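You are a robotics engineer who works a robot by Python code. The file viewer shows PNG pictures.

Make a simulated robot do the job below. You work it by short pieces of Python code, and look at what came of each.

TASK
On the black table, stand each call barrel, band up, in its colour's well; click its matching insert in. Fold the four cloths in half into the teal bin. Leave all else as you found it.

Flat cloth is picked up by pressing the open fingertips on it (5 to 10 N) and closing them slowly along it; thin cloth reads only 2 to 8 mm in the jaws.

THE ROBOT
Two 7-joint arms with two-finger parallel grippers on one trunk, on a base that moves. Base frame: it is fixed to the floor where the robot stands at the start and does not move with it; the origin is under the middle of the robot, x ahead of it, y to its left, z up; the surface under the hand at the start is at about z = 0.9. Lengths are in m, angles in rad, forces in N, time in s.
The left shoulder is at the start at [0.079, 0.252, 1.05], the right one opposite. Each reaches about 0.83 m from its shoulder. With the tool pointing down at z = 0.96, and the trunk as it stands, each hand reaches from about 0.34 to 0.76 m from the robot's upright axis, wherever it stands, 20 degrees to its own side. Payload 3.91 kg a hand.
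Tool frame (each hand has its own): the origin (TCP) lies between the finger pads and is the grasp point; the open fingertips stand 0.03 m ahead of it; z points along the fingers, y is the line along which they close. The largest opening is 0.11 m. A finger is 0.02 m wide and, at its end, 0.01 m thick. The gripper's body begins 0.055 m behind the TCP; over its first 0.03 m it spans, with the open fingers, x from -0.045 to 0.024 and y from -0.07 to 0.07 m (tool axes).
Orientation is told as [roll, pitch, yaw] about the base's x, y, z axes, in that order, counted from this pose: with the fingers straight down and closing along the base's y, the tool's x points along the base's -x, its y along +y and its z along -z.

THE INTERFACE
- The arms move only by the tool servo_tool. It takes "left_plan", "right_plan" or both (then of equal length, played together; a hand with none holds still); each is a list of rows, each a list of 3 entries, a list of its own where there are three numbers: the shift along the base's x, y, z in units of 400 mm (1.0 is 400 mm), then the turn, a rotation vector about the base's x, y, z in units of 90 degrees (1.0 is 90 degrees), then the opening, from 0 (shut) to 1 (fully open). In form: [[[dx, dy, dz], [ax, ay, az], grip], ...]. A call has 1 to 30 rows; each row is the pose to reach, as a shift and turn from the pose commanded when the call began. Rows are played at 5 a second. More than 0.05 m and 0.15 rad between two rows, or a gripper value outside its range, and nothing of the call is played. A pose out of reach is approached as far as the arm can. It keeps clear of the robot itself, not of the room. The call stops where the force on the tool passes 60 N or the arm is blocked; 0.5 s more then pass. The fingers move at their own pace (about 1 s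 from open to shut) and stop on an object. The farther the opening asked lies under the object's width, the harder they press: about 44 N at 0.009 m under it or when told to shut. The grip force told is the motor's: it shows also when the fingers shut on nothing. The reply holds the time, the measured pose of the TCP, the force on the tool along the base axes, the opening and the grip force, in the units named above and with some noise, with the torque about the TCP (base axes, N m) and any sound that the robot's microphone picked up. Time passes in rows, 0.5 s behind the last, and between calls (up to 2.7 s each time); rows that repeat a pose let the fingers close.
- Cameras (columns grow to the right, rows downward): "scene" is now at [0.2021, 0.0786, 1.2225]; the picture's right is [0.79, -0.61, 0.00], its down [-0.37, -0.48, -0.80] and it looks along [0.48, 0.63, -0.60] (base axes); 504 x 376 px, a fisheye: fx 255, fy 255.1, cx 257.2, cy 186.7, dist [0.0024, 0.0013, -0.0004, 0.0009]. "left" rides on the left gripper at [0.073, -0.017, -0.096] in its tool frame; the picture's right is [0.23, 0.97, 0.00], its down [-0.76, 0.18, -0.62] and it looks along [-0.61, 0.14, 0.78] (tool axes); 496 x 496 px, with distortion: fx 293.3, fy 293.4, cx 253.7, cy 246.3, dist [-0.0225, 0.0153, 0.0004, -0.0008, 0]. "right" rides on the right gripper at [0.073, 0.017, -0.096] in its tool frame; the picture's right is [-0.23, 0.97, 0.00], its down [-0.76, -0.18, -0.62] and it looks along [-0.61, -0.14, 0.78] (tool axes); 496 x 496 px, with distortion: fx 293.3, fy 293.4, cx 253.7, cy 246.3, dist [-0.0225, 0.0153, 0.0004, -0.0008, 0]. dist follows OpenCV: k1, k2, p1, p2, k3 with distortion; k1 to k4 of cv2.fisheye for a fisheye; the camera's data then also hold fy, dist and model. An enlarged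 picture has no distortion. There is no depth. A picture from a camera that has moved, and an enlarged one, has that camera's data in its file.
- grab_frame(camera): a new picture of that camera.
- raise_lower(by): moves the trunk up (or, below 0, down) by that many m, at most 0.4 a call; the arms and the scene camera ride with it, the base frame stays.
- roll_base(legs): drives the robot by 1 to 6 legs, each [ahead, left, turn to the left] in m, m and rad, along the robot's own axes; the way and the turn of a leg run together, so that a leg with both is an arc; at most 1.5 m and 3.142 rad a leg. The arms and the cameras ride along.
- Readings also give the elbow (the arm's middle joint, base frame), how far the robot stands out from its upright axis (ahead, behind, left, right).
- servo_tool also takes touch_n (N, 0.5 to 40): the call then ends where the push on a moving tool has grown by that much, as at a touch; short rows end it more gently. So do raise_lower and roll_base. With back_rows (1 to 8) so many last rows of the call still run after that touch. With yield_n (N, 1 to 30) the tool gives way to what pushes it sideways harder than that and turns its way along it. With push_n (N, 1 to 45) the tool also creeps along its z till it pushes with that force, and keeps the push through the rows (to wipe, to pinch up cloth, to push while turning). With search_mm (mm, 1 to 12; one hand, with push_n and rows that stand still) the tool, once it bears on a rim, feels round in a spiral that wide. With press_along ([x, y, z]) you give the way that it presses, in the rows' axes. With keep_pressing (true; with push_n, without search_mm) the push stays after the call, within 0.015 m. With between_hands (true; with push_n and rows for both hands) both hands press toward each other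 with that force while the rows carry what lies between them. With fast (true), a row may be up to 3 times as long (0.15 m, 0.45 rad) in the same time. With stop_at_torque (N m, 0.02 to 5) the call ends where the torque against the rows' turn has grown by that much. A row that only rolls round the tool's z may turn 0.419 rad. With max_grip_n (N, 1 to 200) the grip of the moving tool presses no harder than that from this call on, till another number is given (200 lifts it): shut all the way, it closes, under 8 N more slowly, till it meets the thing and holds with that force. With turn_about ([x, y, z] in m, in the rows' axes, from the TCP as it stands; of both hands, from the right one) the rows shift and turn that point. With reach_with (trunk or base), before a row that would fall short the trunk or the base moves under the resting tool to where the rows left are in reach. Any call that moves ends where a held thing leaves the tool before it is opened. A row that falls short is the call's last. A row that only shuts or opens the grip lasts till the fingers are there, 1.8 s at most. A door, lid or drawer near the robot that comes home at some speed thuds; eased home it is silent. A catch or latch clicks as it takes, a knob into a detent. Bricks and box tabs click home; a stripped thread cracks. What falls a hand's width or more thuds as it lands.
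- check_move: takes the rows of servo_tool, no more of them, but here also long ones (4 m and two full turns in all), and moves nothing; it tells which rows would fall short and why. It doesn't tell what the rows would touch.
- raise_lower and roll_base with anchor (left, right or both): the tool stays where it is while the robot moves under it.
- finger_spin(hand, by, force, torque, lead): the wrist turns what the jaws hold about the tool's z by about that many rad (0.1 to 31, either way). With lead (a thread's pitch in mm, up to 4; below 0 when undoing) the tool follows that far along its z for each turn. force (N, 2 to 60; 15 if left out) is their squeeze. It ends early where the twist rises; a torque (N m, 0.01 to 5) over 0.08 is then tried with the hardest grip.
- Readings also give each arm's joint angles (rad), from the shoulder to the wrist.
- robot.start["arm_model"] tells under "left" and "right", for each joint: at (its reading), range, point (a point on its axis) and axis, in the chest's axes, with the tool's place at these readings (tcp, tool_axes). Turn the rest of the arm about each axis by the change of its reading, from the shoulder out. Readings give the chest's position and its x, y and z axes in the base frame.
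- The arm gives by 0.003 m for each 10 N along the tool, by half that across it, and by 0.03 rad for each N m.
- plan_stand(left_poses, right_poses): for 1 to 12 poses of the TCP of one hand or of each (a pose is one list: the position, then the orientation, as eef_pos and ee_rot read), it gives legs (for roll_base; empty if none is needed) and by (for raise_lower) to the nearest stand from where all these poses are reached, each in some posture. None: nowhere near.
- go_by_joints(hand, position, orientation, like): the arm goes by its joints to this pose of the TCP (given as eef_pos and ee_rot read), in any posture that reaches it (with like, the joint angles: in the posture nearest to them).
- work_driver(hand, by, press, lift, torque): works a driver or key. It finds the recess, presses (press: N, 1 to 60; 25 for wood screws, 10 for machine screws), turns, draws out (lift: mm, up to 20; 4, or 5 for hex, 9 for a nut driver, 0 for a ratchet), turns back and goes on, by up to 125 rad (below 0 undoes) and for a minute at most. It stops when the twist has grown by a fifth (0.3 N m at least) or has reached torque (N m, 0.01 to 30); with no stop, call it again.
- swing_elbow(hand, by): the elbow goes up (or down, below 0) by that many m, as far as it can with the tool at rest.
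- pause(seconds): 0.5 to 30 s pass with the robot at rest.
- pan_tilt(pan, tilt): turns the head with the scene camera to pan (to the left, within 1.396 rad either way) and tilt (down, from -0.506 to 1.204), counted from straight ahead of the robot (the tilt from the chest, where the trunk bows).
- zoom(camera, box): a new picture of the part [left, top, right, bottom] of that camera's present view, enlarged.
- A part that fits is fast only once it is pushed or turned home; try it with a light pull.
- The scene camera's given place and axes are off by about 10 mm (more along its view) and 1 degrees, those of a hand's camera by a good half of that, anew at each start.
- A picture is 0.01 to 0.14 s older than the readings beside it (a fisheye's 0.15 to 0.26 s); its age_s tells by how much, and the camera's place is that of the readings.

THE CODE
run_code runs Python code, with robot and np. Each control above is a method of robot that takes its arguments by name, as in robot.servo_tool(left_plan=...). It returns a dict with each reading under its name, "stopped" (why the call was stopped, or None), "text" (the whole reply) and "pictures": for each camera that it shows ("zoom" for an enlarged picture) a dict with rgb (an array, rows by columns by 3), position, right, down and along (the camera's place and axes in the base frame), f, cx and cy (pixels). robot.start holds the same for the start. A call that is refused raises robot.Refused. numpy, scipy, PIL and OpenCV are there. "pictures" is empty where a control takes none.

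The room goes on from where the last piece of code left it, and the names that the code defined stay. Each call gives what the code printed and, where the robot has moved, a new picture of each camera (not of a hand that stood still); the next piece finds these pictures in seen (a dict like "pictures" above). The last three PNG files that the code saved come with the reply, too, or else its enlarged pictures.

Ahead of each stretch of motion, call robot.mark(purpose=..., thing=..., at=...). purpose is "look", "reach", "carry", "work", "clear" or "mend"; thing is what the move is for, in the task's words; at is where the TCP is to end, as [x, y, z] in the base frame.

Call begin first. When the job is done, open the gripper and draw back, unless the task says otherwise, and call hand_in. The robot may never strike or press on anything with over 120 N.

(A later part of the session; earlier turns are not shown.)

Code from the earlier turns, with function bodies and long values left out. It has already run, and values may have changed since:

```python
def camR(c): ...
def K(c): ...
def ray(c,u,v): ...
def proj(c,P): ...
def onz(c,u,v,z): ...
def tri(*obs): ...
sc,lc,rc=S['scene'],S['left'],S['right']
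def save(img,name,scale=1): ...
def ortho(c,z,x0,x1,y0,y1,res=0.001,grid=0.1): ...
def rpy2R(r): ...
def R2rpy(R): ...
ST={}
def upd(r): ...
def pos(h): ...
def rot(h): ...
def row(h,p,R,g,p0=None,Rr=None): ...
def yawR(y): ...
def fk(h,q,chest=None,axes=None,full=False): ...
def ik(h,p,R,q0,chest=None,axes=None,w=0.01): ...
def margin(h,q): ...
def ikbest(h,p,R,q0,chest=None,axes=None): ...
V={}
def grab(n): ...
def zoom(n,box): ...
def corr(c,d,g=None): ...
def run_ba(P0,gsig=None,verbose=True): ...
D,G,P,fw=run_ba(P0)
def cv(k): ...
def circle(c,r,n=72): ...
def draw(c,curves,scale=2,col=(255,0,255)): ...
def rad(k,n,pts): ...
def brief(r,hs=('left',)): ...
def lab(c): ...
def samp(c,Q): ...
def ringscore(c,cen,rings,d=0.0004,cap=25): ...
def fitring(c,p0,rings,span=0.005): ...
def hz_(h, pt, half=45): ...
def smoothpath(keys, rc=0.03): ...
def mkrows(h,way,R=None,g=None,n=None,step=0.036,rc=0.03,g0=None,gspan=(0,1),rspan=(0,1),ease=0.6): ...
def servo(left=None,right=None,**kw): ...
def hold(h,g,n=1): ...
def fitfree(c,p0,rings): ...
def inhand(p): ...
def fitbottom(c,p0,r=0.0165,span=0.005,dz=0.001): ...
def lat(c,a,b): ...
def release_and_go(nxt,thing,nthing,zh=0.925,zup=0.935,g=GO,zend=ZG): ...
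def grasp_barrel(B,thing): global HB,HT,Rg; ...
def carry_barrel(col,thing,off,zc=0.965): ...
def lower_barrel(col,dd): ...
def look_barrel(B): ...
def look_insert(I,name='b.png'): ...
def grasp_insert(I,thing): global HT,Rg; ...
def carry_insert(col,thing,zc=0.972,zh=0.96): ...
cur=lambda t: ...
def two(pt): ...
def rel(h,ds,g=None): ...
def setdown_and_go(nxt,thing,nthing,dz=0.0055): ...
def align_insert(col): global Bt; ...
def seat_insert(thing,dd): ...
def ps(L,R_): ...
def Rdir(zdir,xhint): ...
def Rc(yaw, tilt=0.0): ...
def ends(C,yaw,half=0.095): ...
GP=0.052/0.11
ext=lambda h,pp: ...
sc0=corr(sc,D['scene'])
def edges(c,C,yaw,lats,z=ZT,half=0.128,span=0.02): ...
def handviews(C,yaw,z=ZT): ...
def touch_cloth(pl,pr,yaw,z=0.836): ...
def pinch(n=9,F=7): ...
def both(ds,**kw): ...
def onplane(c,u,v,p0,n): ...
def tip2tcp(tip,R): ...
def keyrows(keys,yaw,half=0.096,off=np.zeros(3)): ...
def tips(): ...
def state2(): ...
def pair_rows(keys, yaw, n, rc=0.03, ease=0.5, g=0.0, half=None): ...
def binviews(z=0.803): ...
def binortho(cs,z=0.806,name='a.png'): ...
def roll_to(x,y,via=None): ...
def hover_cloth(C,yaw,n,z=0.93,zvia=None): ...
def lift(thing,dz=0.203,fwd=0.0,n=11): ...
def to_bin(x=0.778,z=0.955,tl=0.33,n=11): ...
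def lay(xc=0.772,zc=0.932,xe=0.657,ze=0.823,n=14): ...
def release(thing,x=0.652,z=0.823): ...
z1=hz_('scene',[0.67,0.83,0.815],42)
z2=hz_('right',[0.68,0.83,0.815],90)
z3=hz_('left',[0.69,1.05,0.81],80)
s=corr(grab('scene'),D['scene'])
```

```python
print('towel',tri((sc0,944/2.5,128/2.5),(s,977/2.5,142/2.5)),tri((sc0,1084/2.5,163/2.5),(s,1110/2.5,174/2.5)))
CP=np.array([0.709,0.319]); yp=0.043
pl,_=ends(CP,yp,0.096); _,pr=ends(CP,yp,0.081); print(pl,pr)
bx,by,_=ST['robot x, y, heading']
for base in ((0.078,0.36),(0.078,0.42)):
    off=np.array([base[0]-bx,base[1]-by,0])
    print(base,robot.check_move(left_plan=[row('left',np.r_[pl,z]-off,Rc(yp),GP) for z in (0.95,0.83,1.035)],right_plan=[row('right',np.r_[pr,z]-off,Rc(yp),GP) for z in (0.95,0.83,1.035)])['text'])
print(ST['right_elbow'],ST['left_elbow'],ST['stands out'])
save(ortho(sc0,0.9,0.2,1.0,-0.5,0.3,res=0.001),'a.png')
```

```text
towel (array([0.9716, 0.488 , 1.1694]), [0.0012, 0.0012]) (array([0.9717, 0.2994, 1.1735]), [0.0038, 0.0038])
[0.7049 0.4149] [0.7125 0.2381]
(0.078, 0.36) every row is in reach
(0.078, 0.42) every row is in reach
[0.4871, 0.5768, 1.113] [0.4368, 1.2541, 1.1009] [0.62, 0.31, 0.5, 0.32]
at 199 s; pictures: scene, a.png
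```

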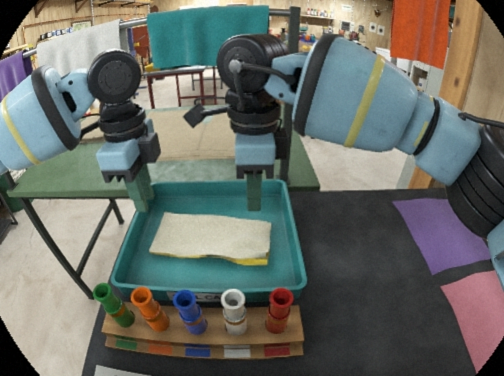

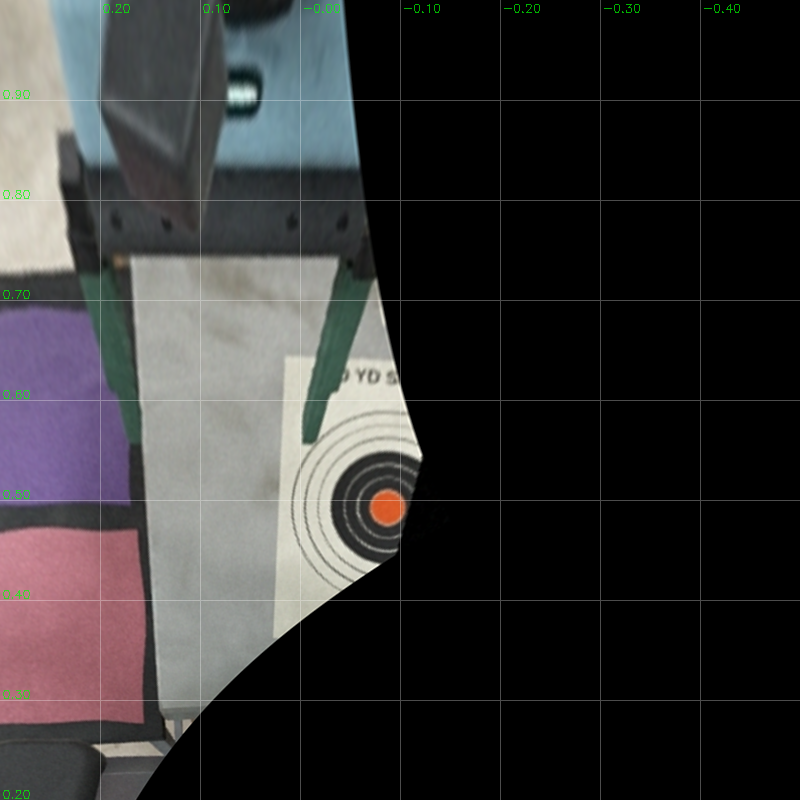

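```python
def hover2(pl,pr,yaw,n,z=0.93,zvia=None):
    out=[]
    for h,q in (('left',pl),('right',pr)):
        zz=max(pos(h)[2]-0.015,z+0.01) if zvia is None else zvia
        out.append(mkrows(h,[[q[0],q[1],zz],[q[0],q[1],z]],Rc(yaw),g=GP,n=n,rc=0.035,gspan=(0.1,0.7)))
    c=robot.check_move(left_plan=out[0]+[row('left',[pl[0],pl[1],0.83],Rc(yaw),GP)],right_plan=out[1]+[row('right',[pr[0],pr[1],0.83],Rc(yaw),GP)])['text']; print(c); assert 'every row' in c
    r=servo(*out); brief(r,('left','right')); print('elbows',r['left_elbow'],r['right_elbow'])
robot.mark(purpose='reach',thing='purple cloth',at=[float(pl[0]),float(pl[1]),0.833])
roll_to(0.076,0.385)
hover2(pl,pr,yp,8)
cl,cr=handviews(CP,yp,0.801)
s=hz_('scene',[0.71,0.25,0.88],90); save(s['rgb'],'b.png',1.8)
```

```text
None [0.0691, 0.3855, 0.001] [0.6286, 0.5864, 0.9799] [0.6378, 0.3946, 0.9802] [-0.5, -0.1, -0.3] [-0.1, -0.1, 0.0]
every row is in reach
stopped=None t=205.5
 left p=[0.7053, 0.4149, 0.9297] rot=[0.0, 0.0, -1.529] F=[-0.6, 0.2, -0.4] T=[-0.03, -0.08, 0.0] w=0.0518 gf=0.0
 right p=[0.7124, 0.238, 0.9302] rot=[-0.004, 0.0, -1.522] F=[-0.1, -0.1, 0.1] T=[0.01, -0.01, 0.01] w=0.0522 gf=0.1
  * left joints allow a turn about the tool's z of: [2.269, -3.665]
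  * right joints allow a turn about the tool's z of: [3.84, -2.094]
  * stops so far: 1
elbows [0.484, 0.6269, 1.0851] [0.4731, 0.0482, 1.0819]
left  [(0.115, -0.1215, 0.1295, 0.004), (0.06, -0.1175, 0.1335, 0.008), (0, -0.1183, 0.1375, 0.0096), (-0.06, -0.1175, 0.1368, 0.0097)]
right [(-0.06, -0.1193, 0.1283, 0.0045), (-0.095, -0.123, 0.126, 0.0015), (-0.115, -0.1253, 0.1263, 0.0005)]
at 206 s; pictures: scene, right, left, a.png, b.png
```

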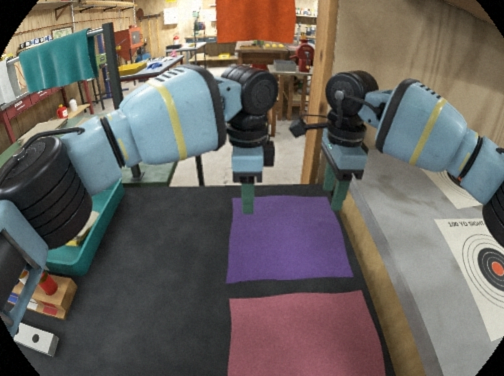

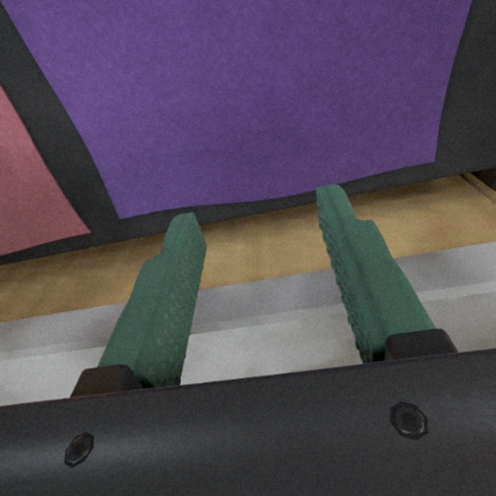

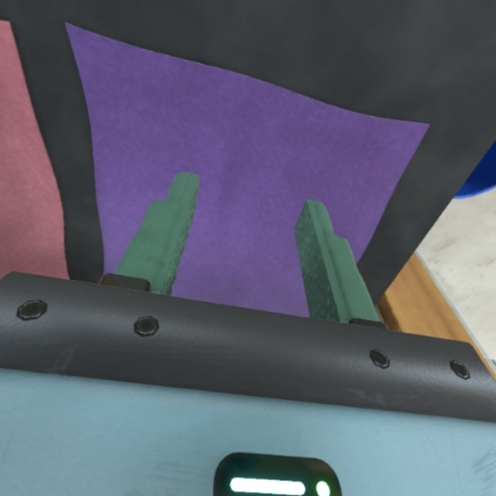

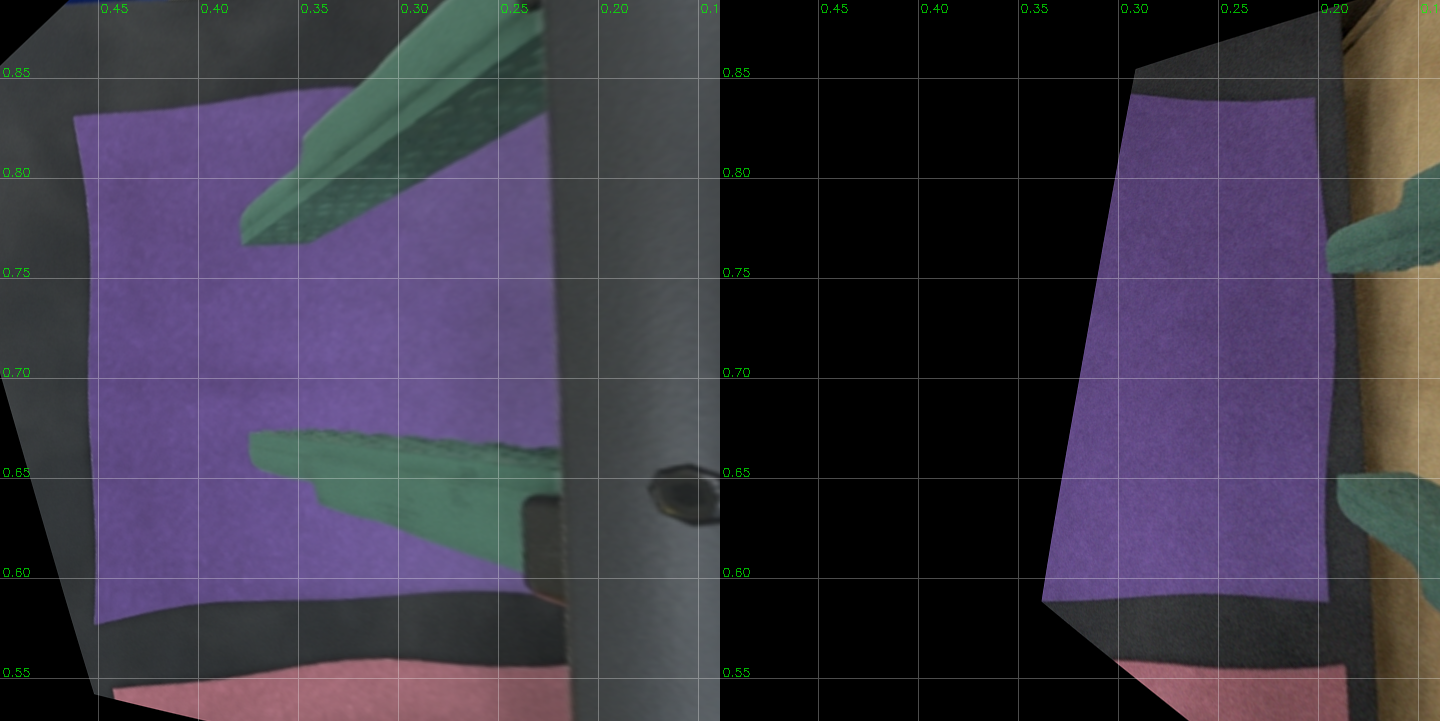

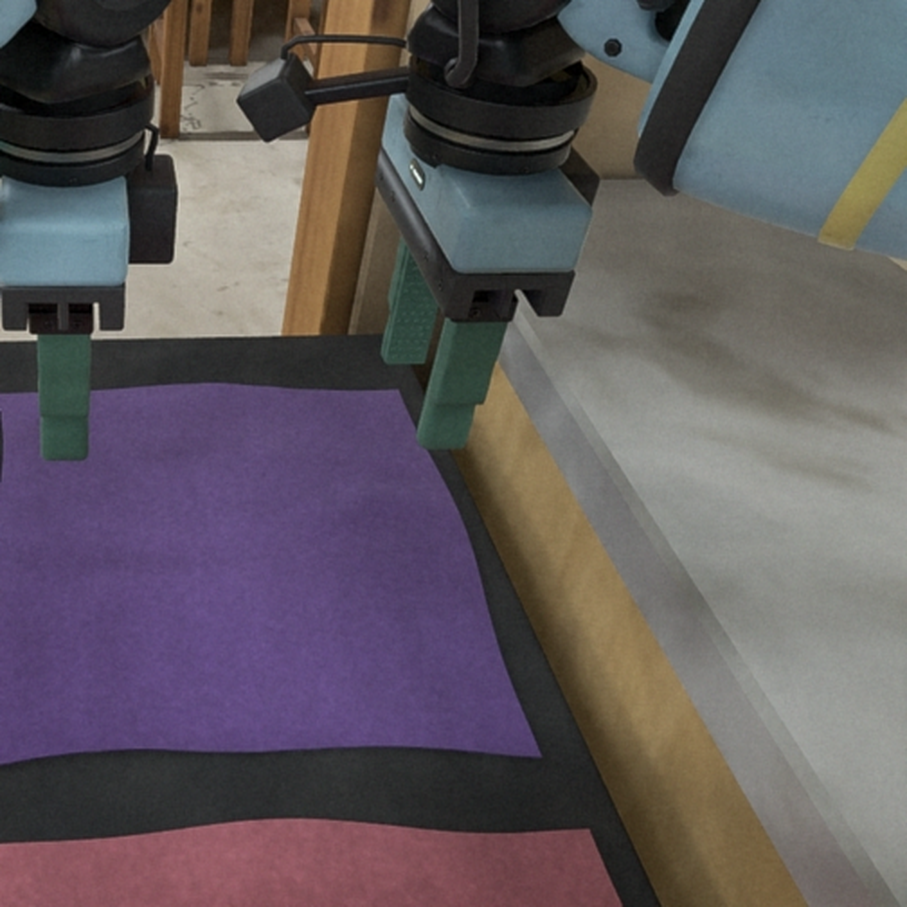

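```python
def plane_of(c,a,b):
    o,d1=ray(c,*a); _,d2=ray(c,*b); n=np.cross(d1,d2); return o,n/np.linalg.norm(n)
o1,n1=plane_of(cr,(30,349),(480,284)); o2,n2=plane_of(s,(520/1.8,312/1.8),(905/1.8,858/1.8))
for x in (0.43,0.64,0.715,0.79): print(x,np.linalg.solve(np.array([n1[1:],n2[1:]]),[n1@o1-n1[0]*x,n2@o2-n2[0]*x]))
e=np.linalg.solve(np.array([n1[1:],n2[1:]]),[n1@o1-n1[0]*0.715,n2@o2-n2[0]*0.715])
assert e[0]<0.18 and e[1]<0.915
pl=pl+[0.0035,0.006]; pr=pr+[0.003,-0.001]
touch_cloth(pl,pr,yp,z=0.839); print(ST['right_elbow'])
assert ST['left_force'][2]>4 and ST['right_force'][2]>4 and pos('right')[2]<0.838
r=pinch(n=8)
s=hz_('scene',np.r_[CP,0.82],80); save(s['rgb'],'a.png',2)
```

```text
0.43 [0.0838 0.8406]
0.64 [0.1268 0.8671]
0.715 [0.1422 0.8765]
0.79 [0.1576 0.886 ]
stopped=None t=207.0
 left p=[0.7083, 0.4213, 0.8394] rot=[0.0, 0.003, -1.529] F=[-0.5, -0.1, 0.0] T=[0.01, -0.07, 0.0] w=0.0518 gf=0.0
 right p=[0.7151, 0.2369, 0.8387] rot=[0.005, -0.002, -1.531] F=[-0.1, -0.1, 0.1] T=[0.02, -0.01, 0.01] w=0.0522 gf=0.0
  * left joints allow a turn about the tool's z of: [2.269, -3.665]
  * right joints allow a turn about the tool's z of: [3.84, -2.094]
  * stops so far: 1
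stopped=None t=208.1
 left p=[0.7082, 0.4211, 0.835] rot=[0.002, 0.002, -1.529] F=[0.4, 0.6, 7.4] T=[0.02, 0.0, 0.0] w=0.0518 gf=0.1
 right p=[0.7151, 0.2372, 0.8333] rot=[0.007, 0.0, -1.531] F=[0.7, -0.5, 7.7] T=[-0.06, 0.08, 0.02] w=0.0522 gf=0.0
  * left_mean force: [-0.04, 0.34, 3.57]
  * right_mean force: [0.41, -0.12, 3.12]
  * left joints allow a turn about the tool's z of: [2.269, -3.665]
  * right joints allow a turn about the tool's z of: [3.84, -2.094]
  * stops so far: 1
[0.4741, 0.0449, 1.0321]
stopped=None t=216.5
 left p=[0.7085, 0.4206, 0.8349] rot=[0.002, 0.0, -1.525] F=[0.9, 0.2, 6.3] T=[0.08, -0.1, 0.0] w=0.0021 gf=34.2
 right p=[0.7146, 0.2374, 0.8333] rot=[0.007, 0.005, -1.531] F=[-3.1, 0.4, 7.9] T=[-0.05, 0.12, -0.03] w=0.0024 gf=15.4
  * left_mean force: [-0.13, 0.38, 6.93]
  * right_mean force: [-2.45, 0.19, 7.09]
  * left joints allow a turn about the tool's z of: [2.269, -3.665]
  * right joints allow a turn about the tool's z of: [3.84, -2.094]
  * stops so far: 1
at 217 s; pictures: scene, right, left, a.png
```

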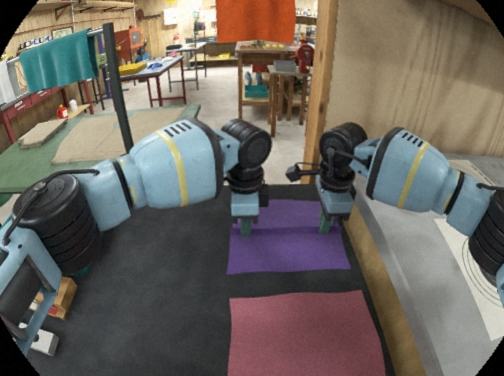

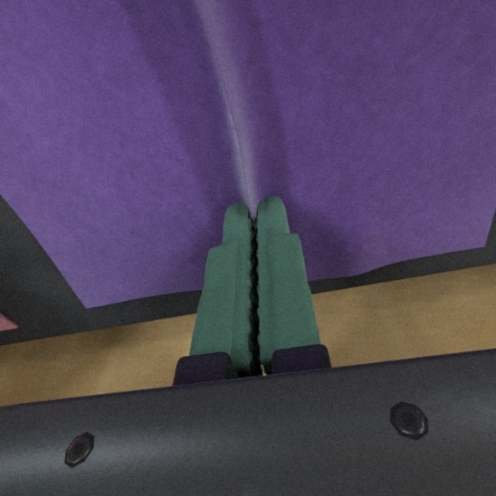

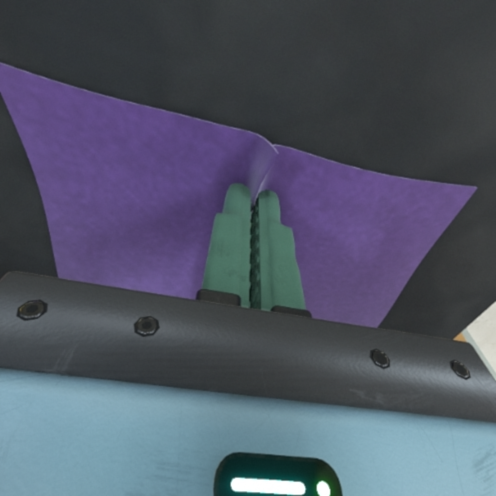

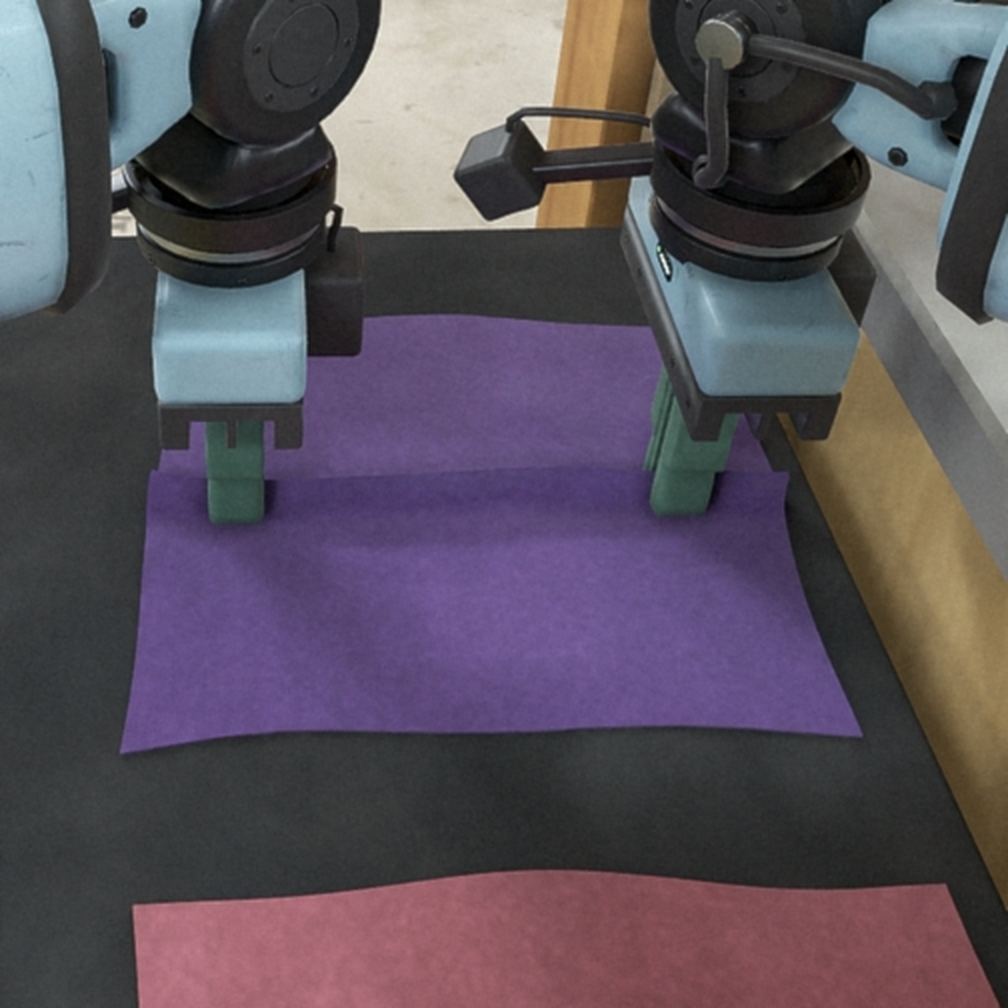

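```python
lift('purple cloth')
```

```text
stopped=None t=219.8
 left p=[0.708, 0.4196, 1.0338] rot=[-0.005, 0.0, -1.527] F=[-0.3, -0.3, -0.9] T=[-0.04, -0.03, -0.01] w=0.0021 gf=33.2
 right p=[0.7153, 0.2374, 1.0328] rot=[0.007, -0.002, -1.53] F=[0.1, 0.4, -0.3] T=[0.01, 0.02, -0.01] w=0.0024 gf=15.5
  * left joints allow a turn about the tool's z of: [2.094, -3.84]
  * right joints allow a turn about the tool's z of: [3.84, -2.094]
  * stops so far: 1
(array([0.7117, 0.3285, 1.0033]), np.float64(0.04201829437789627), np.float64(0.0009987614015571774), np.float64(0.09120290744384167))
at 220 s; pictures: scene, right, left, a.png
```

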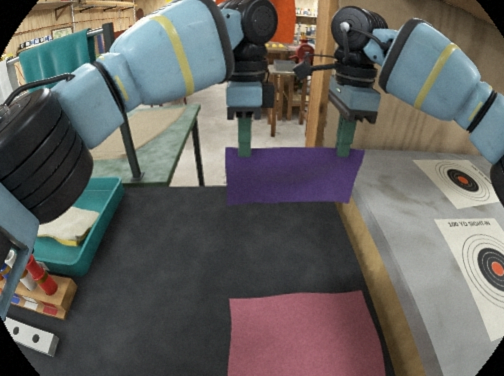

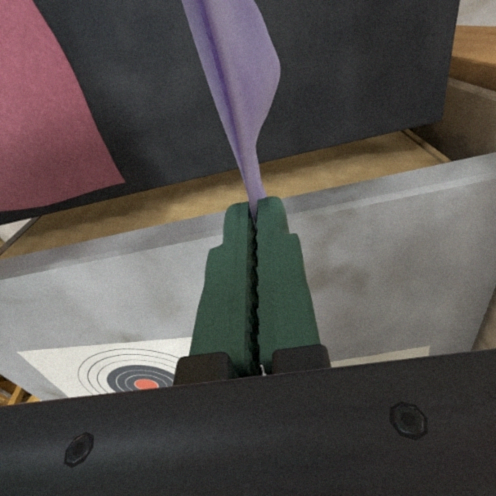

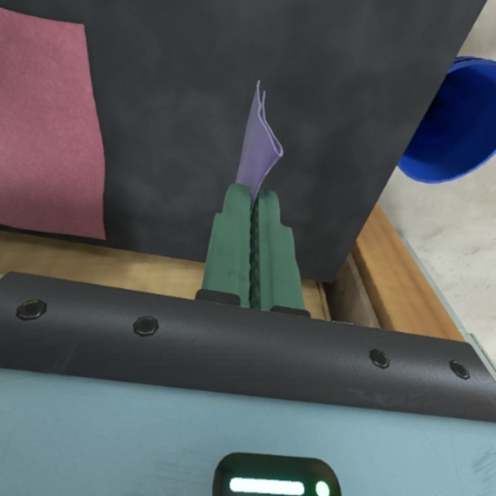

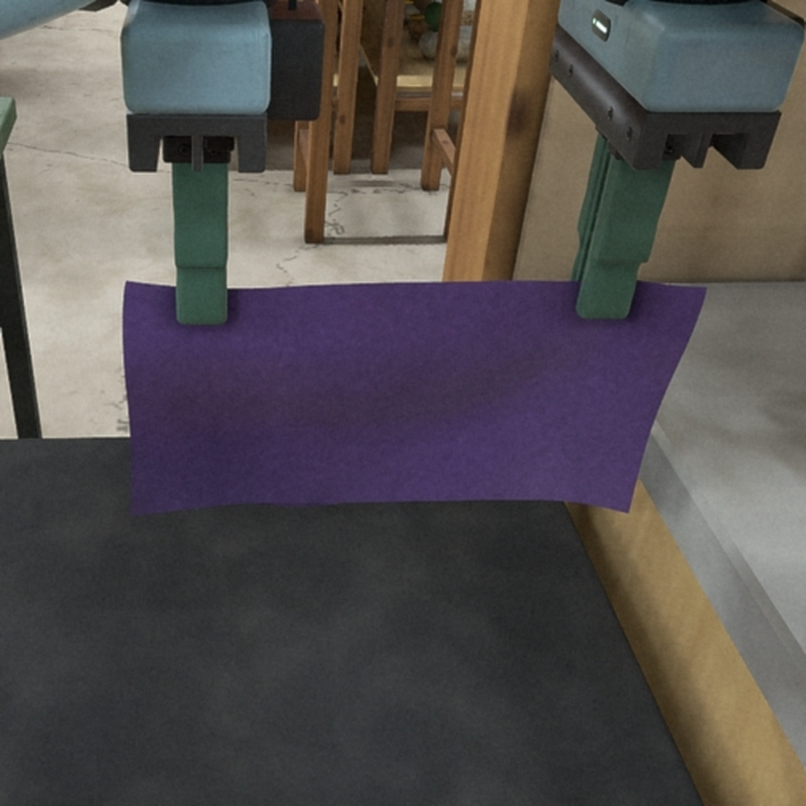

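```python
robot.mark(purpose='carry',thing='purple cloth',at=[0.645,1.026,0.86])
roll_to(0.075,0.825)
yb=0.936
to_bin(x=0.78,z=0.958)
zs,cl,cr=binviews(); binortho((cl,zs,cr),z=0.812,name='b.png')
```

```text
None [0.0797, 0.8192, -0.005] [0.7147, 0.8551, 1.0337] [0.7219, 0.6729, 1.0323] [-0.4, -0.2, -0.3] [0.1, 0.2, -0.1]
every row is in reach
stopped=None t=227.3
 left p=[0.7664, 1.0268, 0.986] rot=[0.332, -0.003, -1.527] F=[-0.6, -0.1, -0.4] T=[-0.02, -0.05, 0.0] w=0.0021 gf=34.5
 right p=[0.7742, 0.8446, 0.9864] rot=[0.332, 0.003, -1.529] F=[-0.2, -0.2, 0.3] T=[0.03, 0.02, 0.02] w=0.0024 gf=15.2
  * left joints allow a turn about the tool's z of: [2.094, -3.84]
  * right joints allow a turn about the tool's z of: [3.84, -2.094]
  * stops so far: 1
(array([0.7801, 0.9361, 0.9578]), np.float64(0.04278396454889818), np.float64(0.3320028275895238), np.float64(0.09110813436878581))
at 227 s; pictures: scene, right, left, a.png, b.png
```

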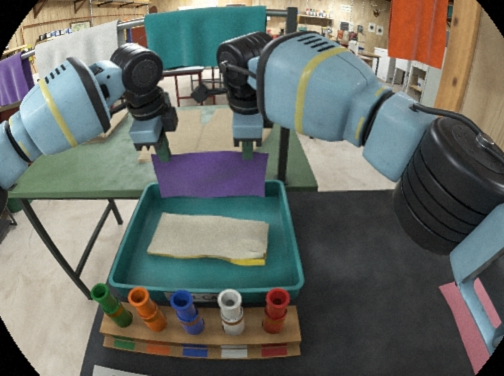

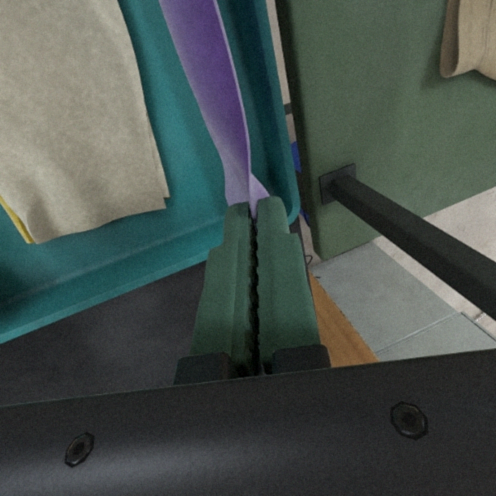

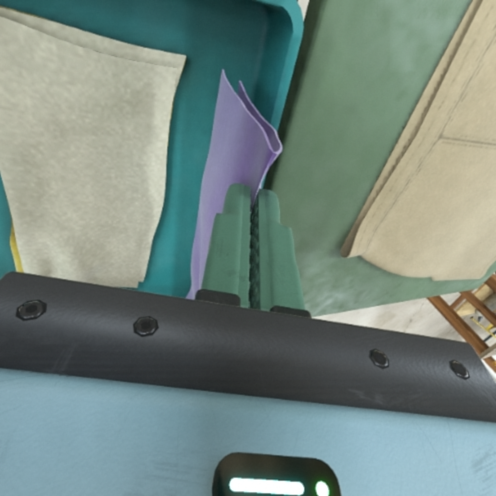

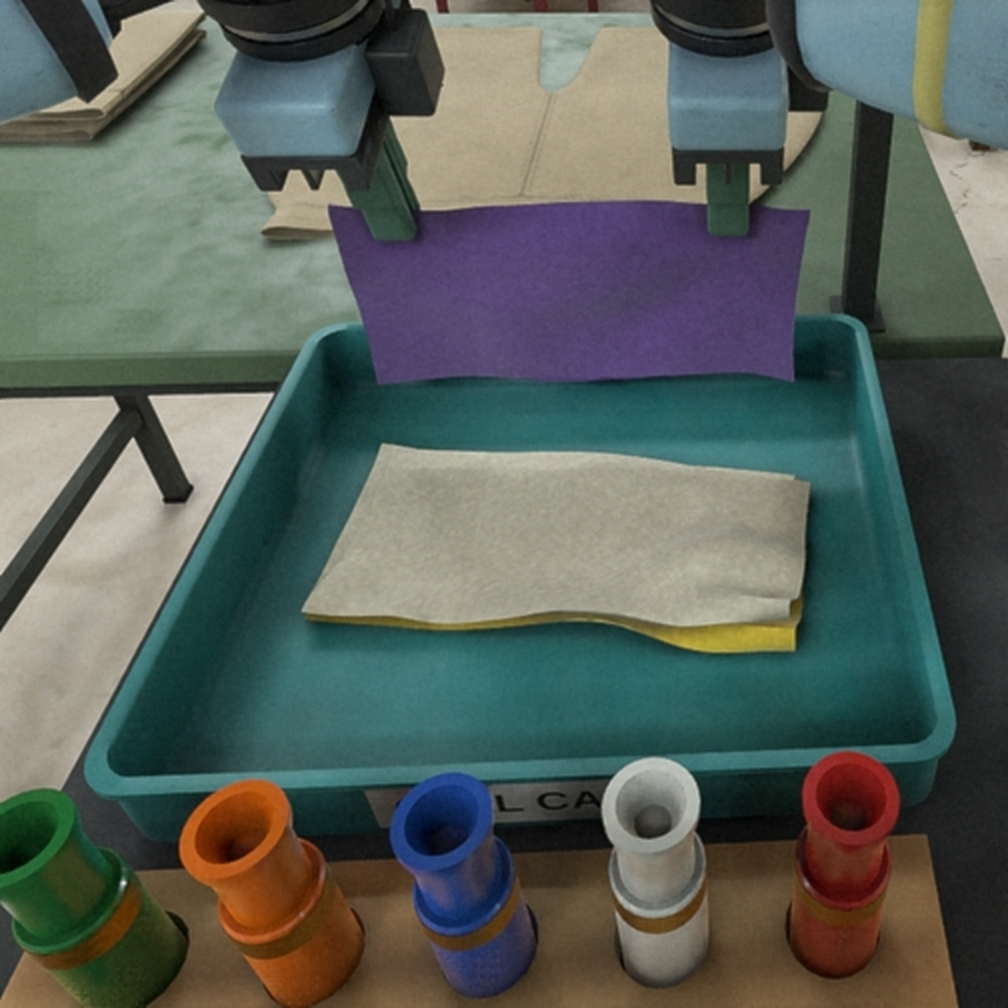

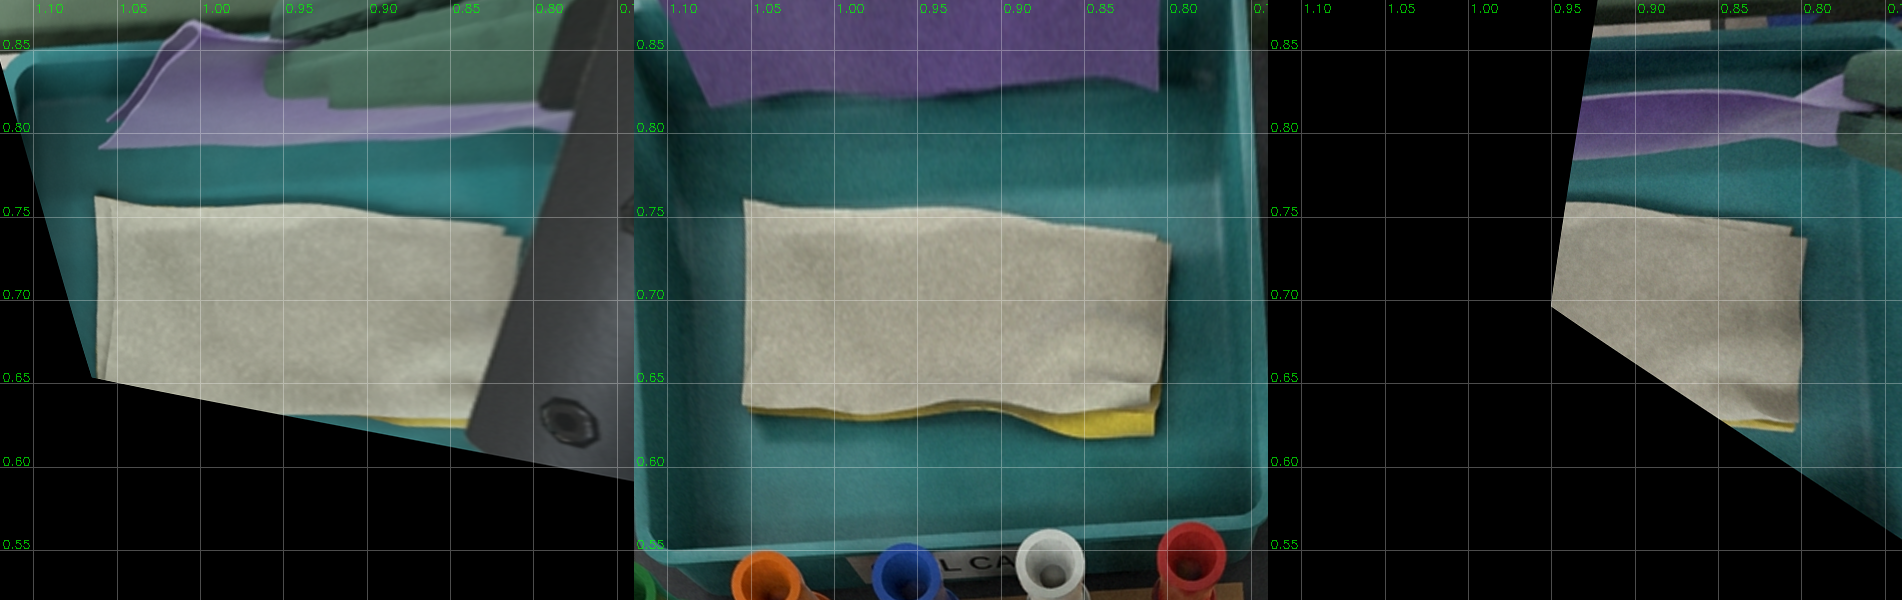

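```python
lay(xc=0.775,zc=0.928,xe=0.667,ze=0.829,n=13)
```

```text
every row is in reach
stopped=None t=230.6
 left p=[0.65, 1.0261, 0.8566] rot=[0.433, 0.001, -1.524] F=[-0.3, -0.6, -0.3] T=[-0.02, -0.02, 0.01] w=0.0021 gf=34.0
 right p=[0.6579, 0.8439, 0.8561] rot=[0.438, 0.0, -1.525] F=[0.2, 0.6, 0.4] T=[-0.02, 0.06, -0.01] w=0.0024 gf=15.3
  * left joints allow a turn about the tool's z of: [2.793, -3.84]
  * right joints allow a turn about the tool's z of: [3.665, -2.793]
  * stops so far: 1
(array([0.6666, 0.9356, 0.8292]), np.float64(0.04407808813641161), np.float64(0.4354959851188777), np.float64(0.09120536101190677))
at 231 s; pictures: scene, right, left, b.png, a.png
```

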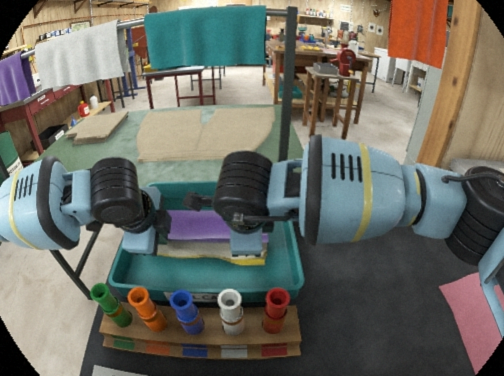

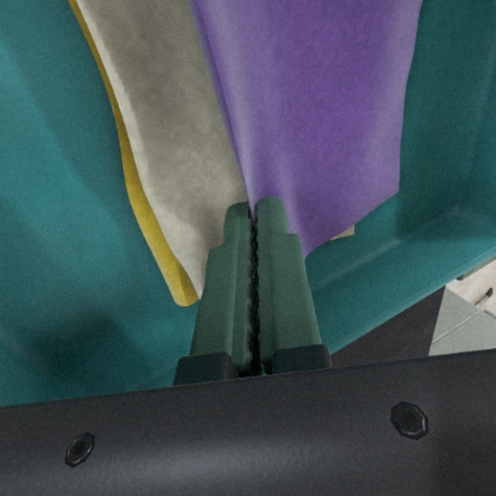

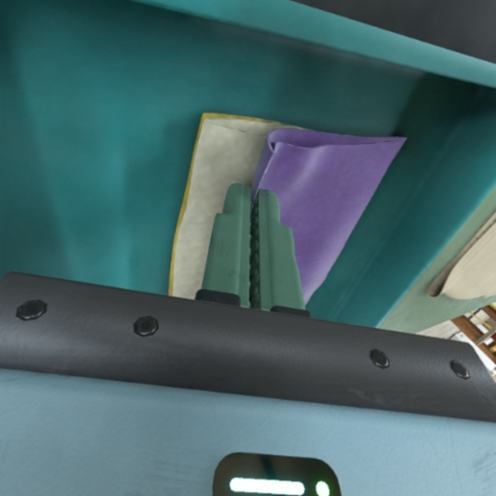

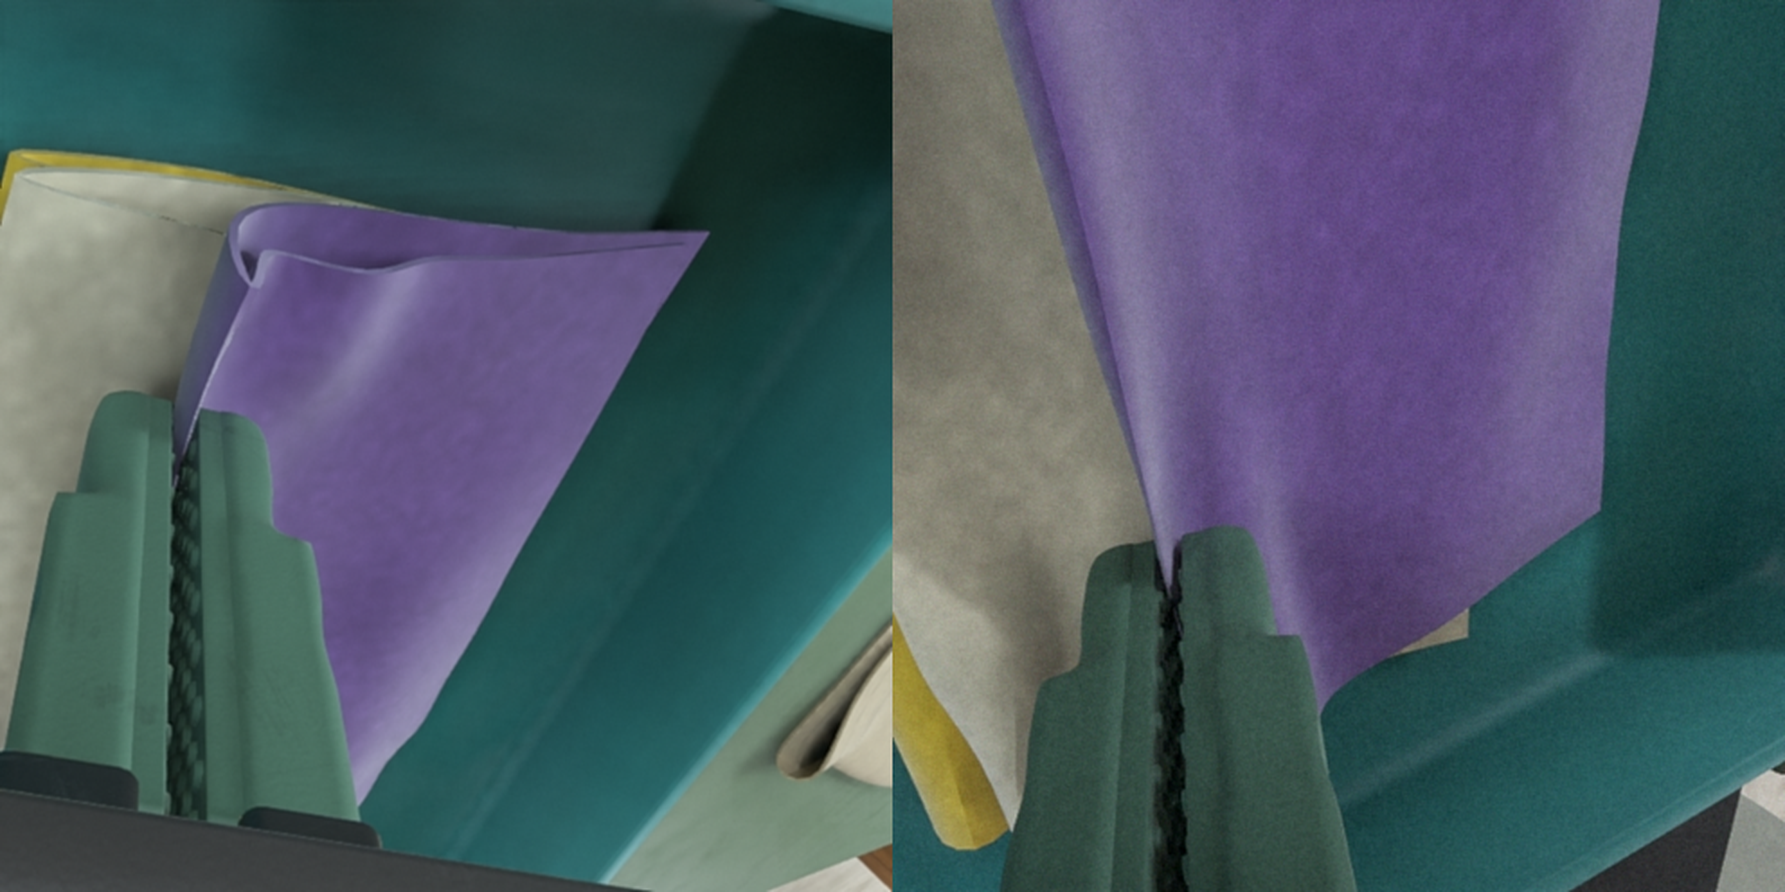

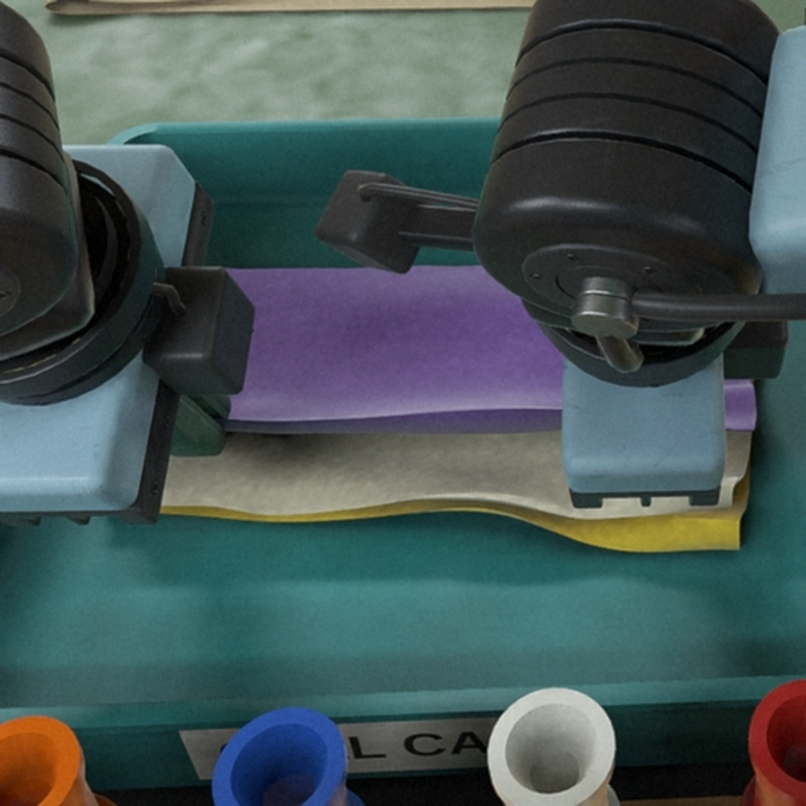

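```python
release('purple cloth',x=0.661,z=0.830)
```

```text
stopped=None t=231.4
 left p=[0.6442, 1.0272, 0.8575] rot=[0.442, 0.002, -1.524] F=[-0.1, 0.2, -0.5] T=[-0.04, -0.03, 0.0] w=0.022 gf=0.1
 right p=[0.6534, 0.844, 0.8569] rot=[0.438, 0.0, -1.527] F=[-0.2, 0.3, 0.2] T=[-0.03, 0.0, -0.01] w=0.022 gf=0.0
  * left joints allow a turn about the tool's z of: [2.793, -3.84]
  * right joints allow a turn about the tool's z of: [3.665, -2.793]
  * stops so far: 1
stopped=None t=233.7
 left p=[0.6359, 1.0271, 0.9797] rot=[0.007, -0.001, -1.529] F=[-0.5, 0.2, -0.6] T=[-0.04, -0.06, 0.0] w=0.022 gf=0.1
 right p=[0.6433, 0.845, 0.9802] rot=[0.0, 0.0, -1.522] F=[-0.1, 0.0, -0.1] T=[-0.01, -0.01, 0.0] w=0.0224 gf=0.0
  * left joints allow a turn about the tool's z of: [2.443, -3.665]
  * right joints allow a turn about the tool's z of: [3.491, -2.443]
  * stops so far: 1
at 234 s; pictures: scene, right, left, a.png, b.png
```

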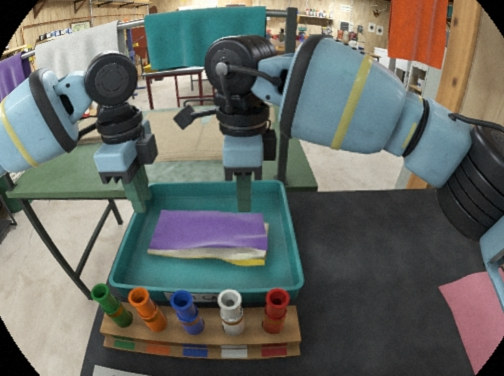

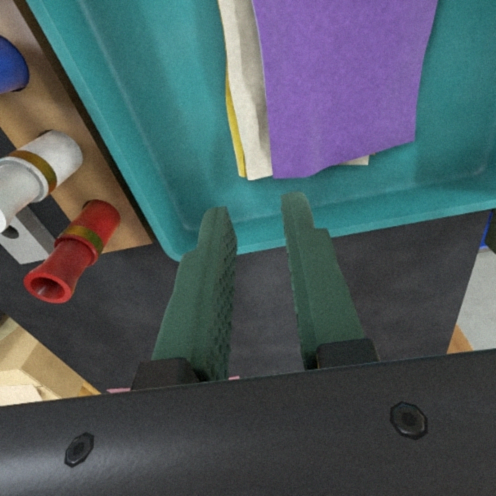

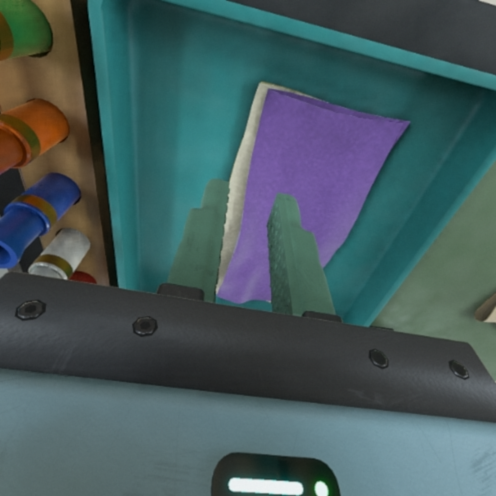

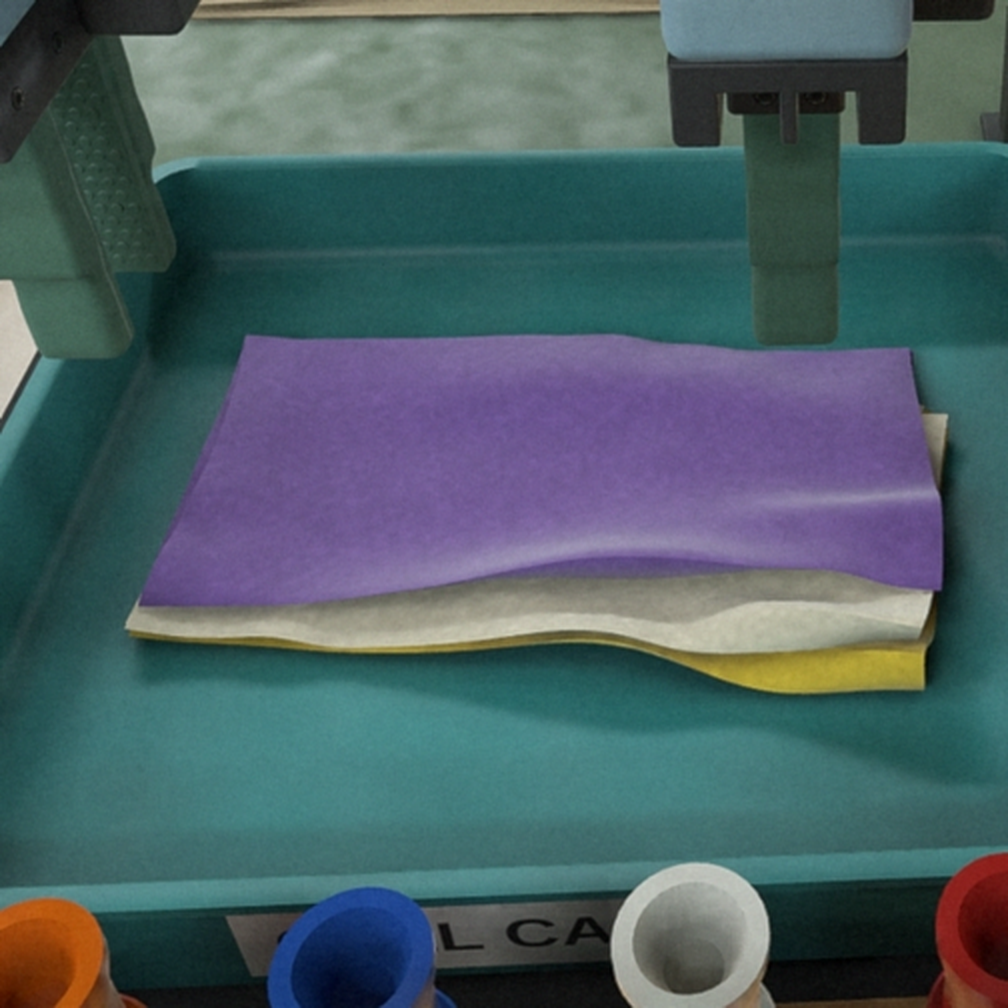

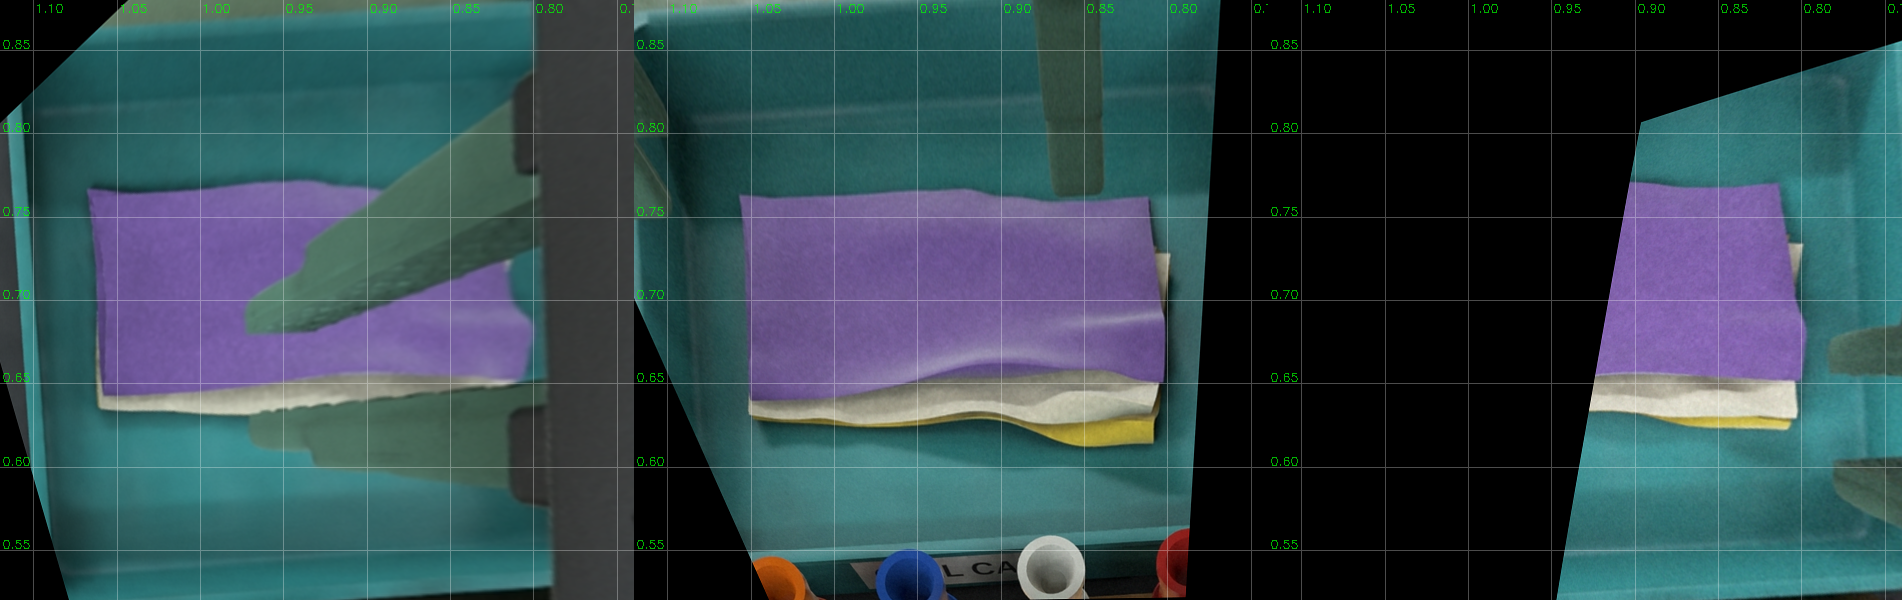

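```python
CK=np.array([0.424,0.304]); yk=0.043
pl,_=ends(CK,yk,0.1); _,pr=ends(CK,yk,0.082); print(pl,pr)
bx,by,_=ST['robot x, y, heading']; ok=None
for base in ((-0.03,0.36),(-0.06,0.36)):
    off=np.array([base[0]-bx,base[1]-by,0])
    ex=lambda h,q:[row(h,np.r_[q,z]-off,Rc(yk),GP) for z in (0.95,0.83,0.99)]+[row(h,np.r_[q+[0.1,0],1.035]-off,Rc(yk),GP)]
    t=robot.check_move(left_plan=ex('left',pl),right_plan=ex('right',pr))['text']; print(base,t)
    if 'every row' in t and ok is None: ok=base
assert ok
robot.mark(purpose='reach',thing='pink cloth',at=[float(pl[0]),float(pl[1]),0.833])
roll_to(*ok)
hover2(pl,pr,yk,8)
cl,cr=handviews(CK,yk,0.801)
s=hz_('scene',[0.43,0.22,0.87],90); save(s['rgb'],'b.png',1.8)
```

```text
[0.4197 0.4039] [0.4275 0.2221]
(-0.03, 0.36) every row is in reach
(-0.06, 0.36) every row is in reach
None [-0.0275, 0.3606, 0.005] [0.5274, 0.5687, 0.9799] [0.536, 0.3866, 0.9803] [-0.7, 0.0, -0.4] [0.1, -0.1, 0.3]
every row is in reach
stopped=None t=240.0
 left p=[0.4196, 0.404, 0.9295] rot=[0.0, 0.006, -1.524] F=[-0.6, 0.5, -0.6] T=[-0.07, -0.08, 0.0] w=0.0522 gf=0.0
 right p=[0.4279, 0.2225, 0.9297] rot=[-0.002, 0.0, -1.527] F=[0.1, -0.4, 0.3] T=[0.05, 0.0, 0.01] w=0.0525 gf=0.0
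  * left joints allow a turn about the tool's z of: [2.967, -3.316]
  * right joints allow a turn about the tool's z of: [3.316, -2.618]
  * stops so far: 1
elbows [0.369, 0.7059, 1.0859] [0.3351, -0.0681, 1.0721]
left  [(0.115, -0.1448, 0.13, -0.0074), (0.06, -0.143, 0.1333, -0.0048), (0, -0.141, 0.1388, -0.0011), (-0.06, -0.1388, nan, nan)]
right [(-0.06, -0.1413, 0.1298, -0.0058), (-0.095, -0.1405, 0.1273, -0.0066), (-0.115, -0.1405, 0.1278, -0.0064)]
at 240 s; pictures: scene, right, left, a.png, b.png
```

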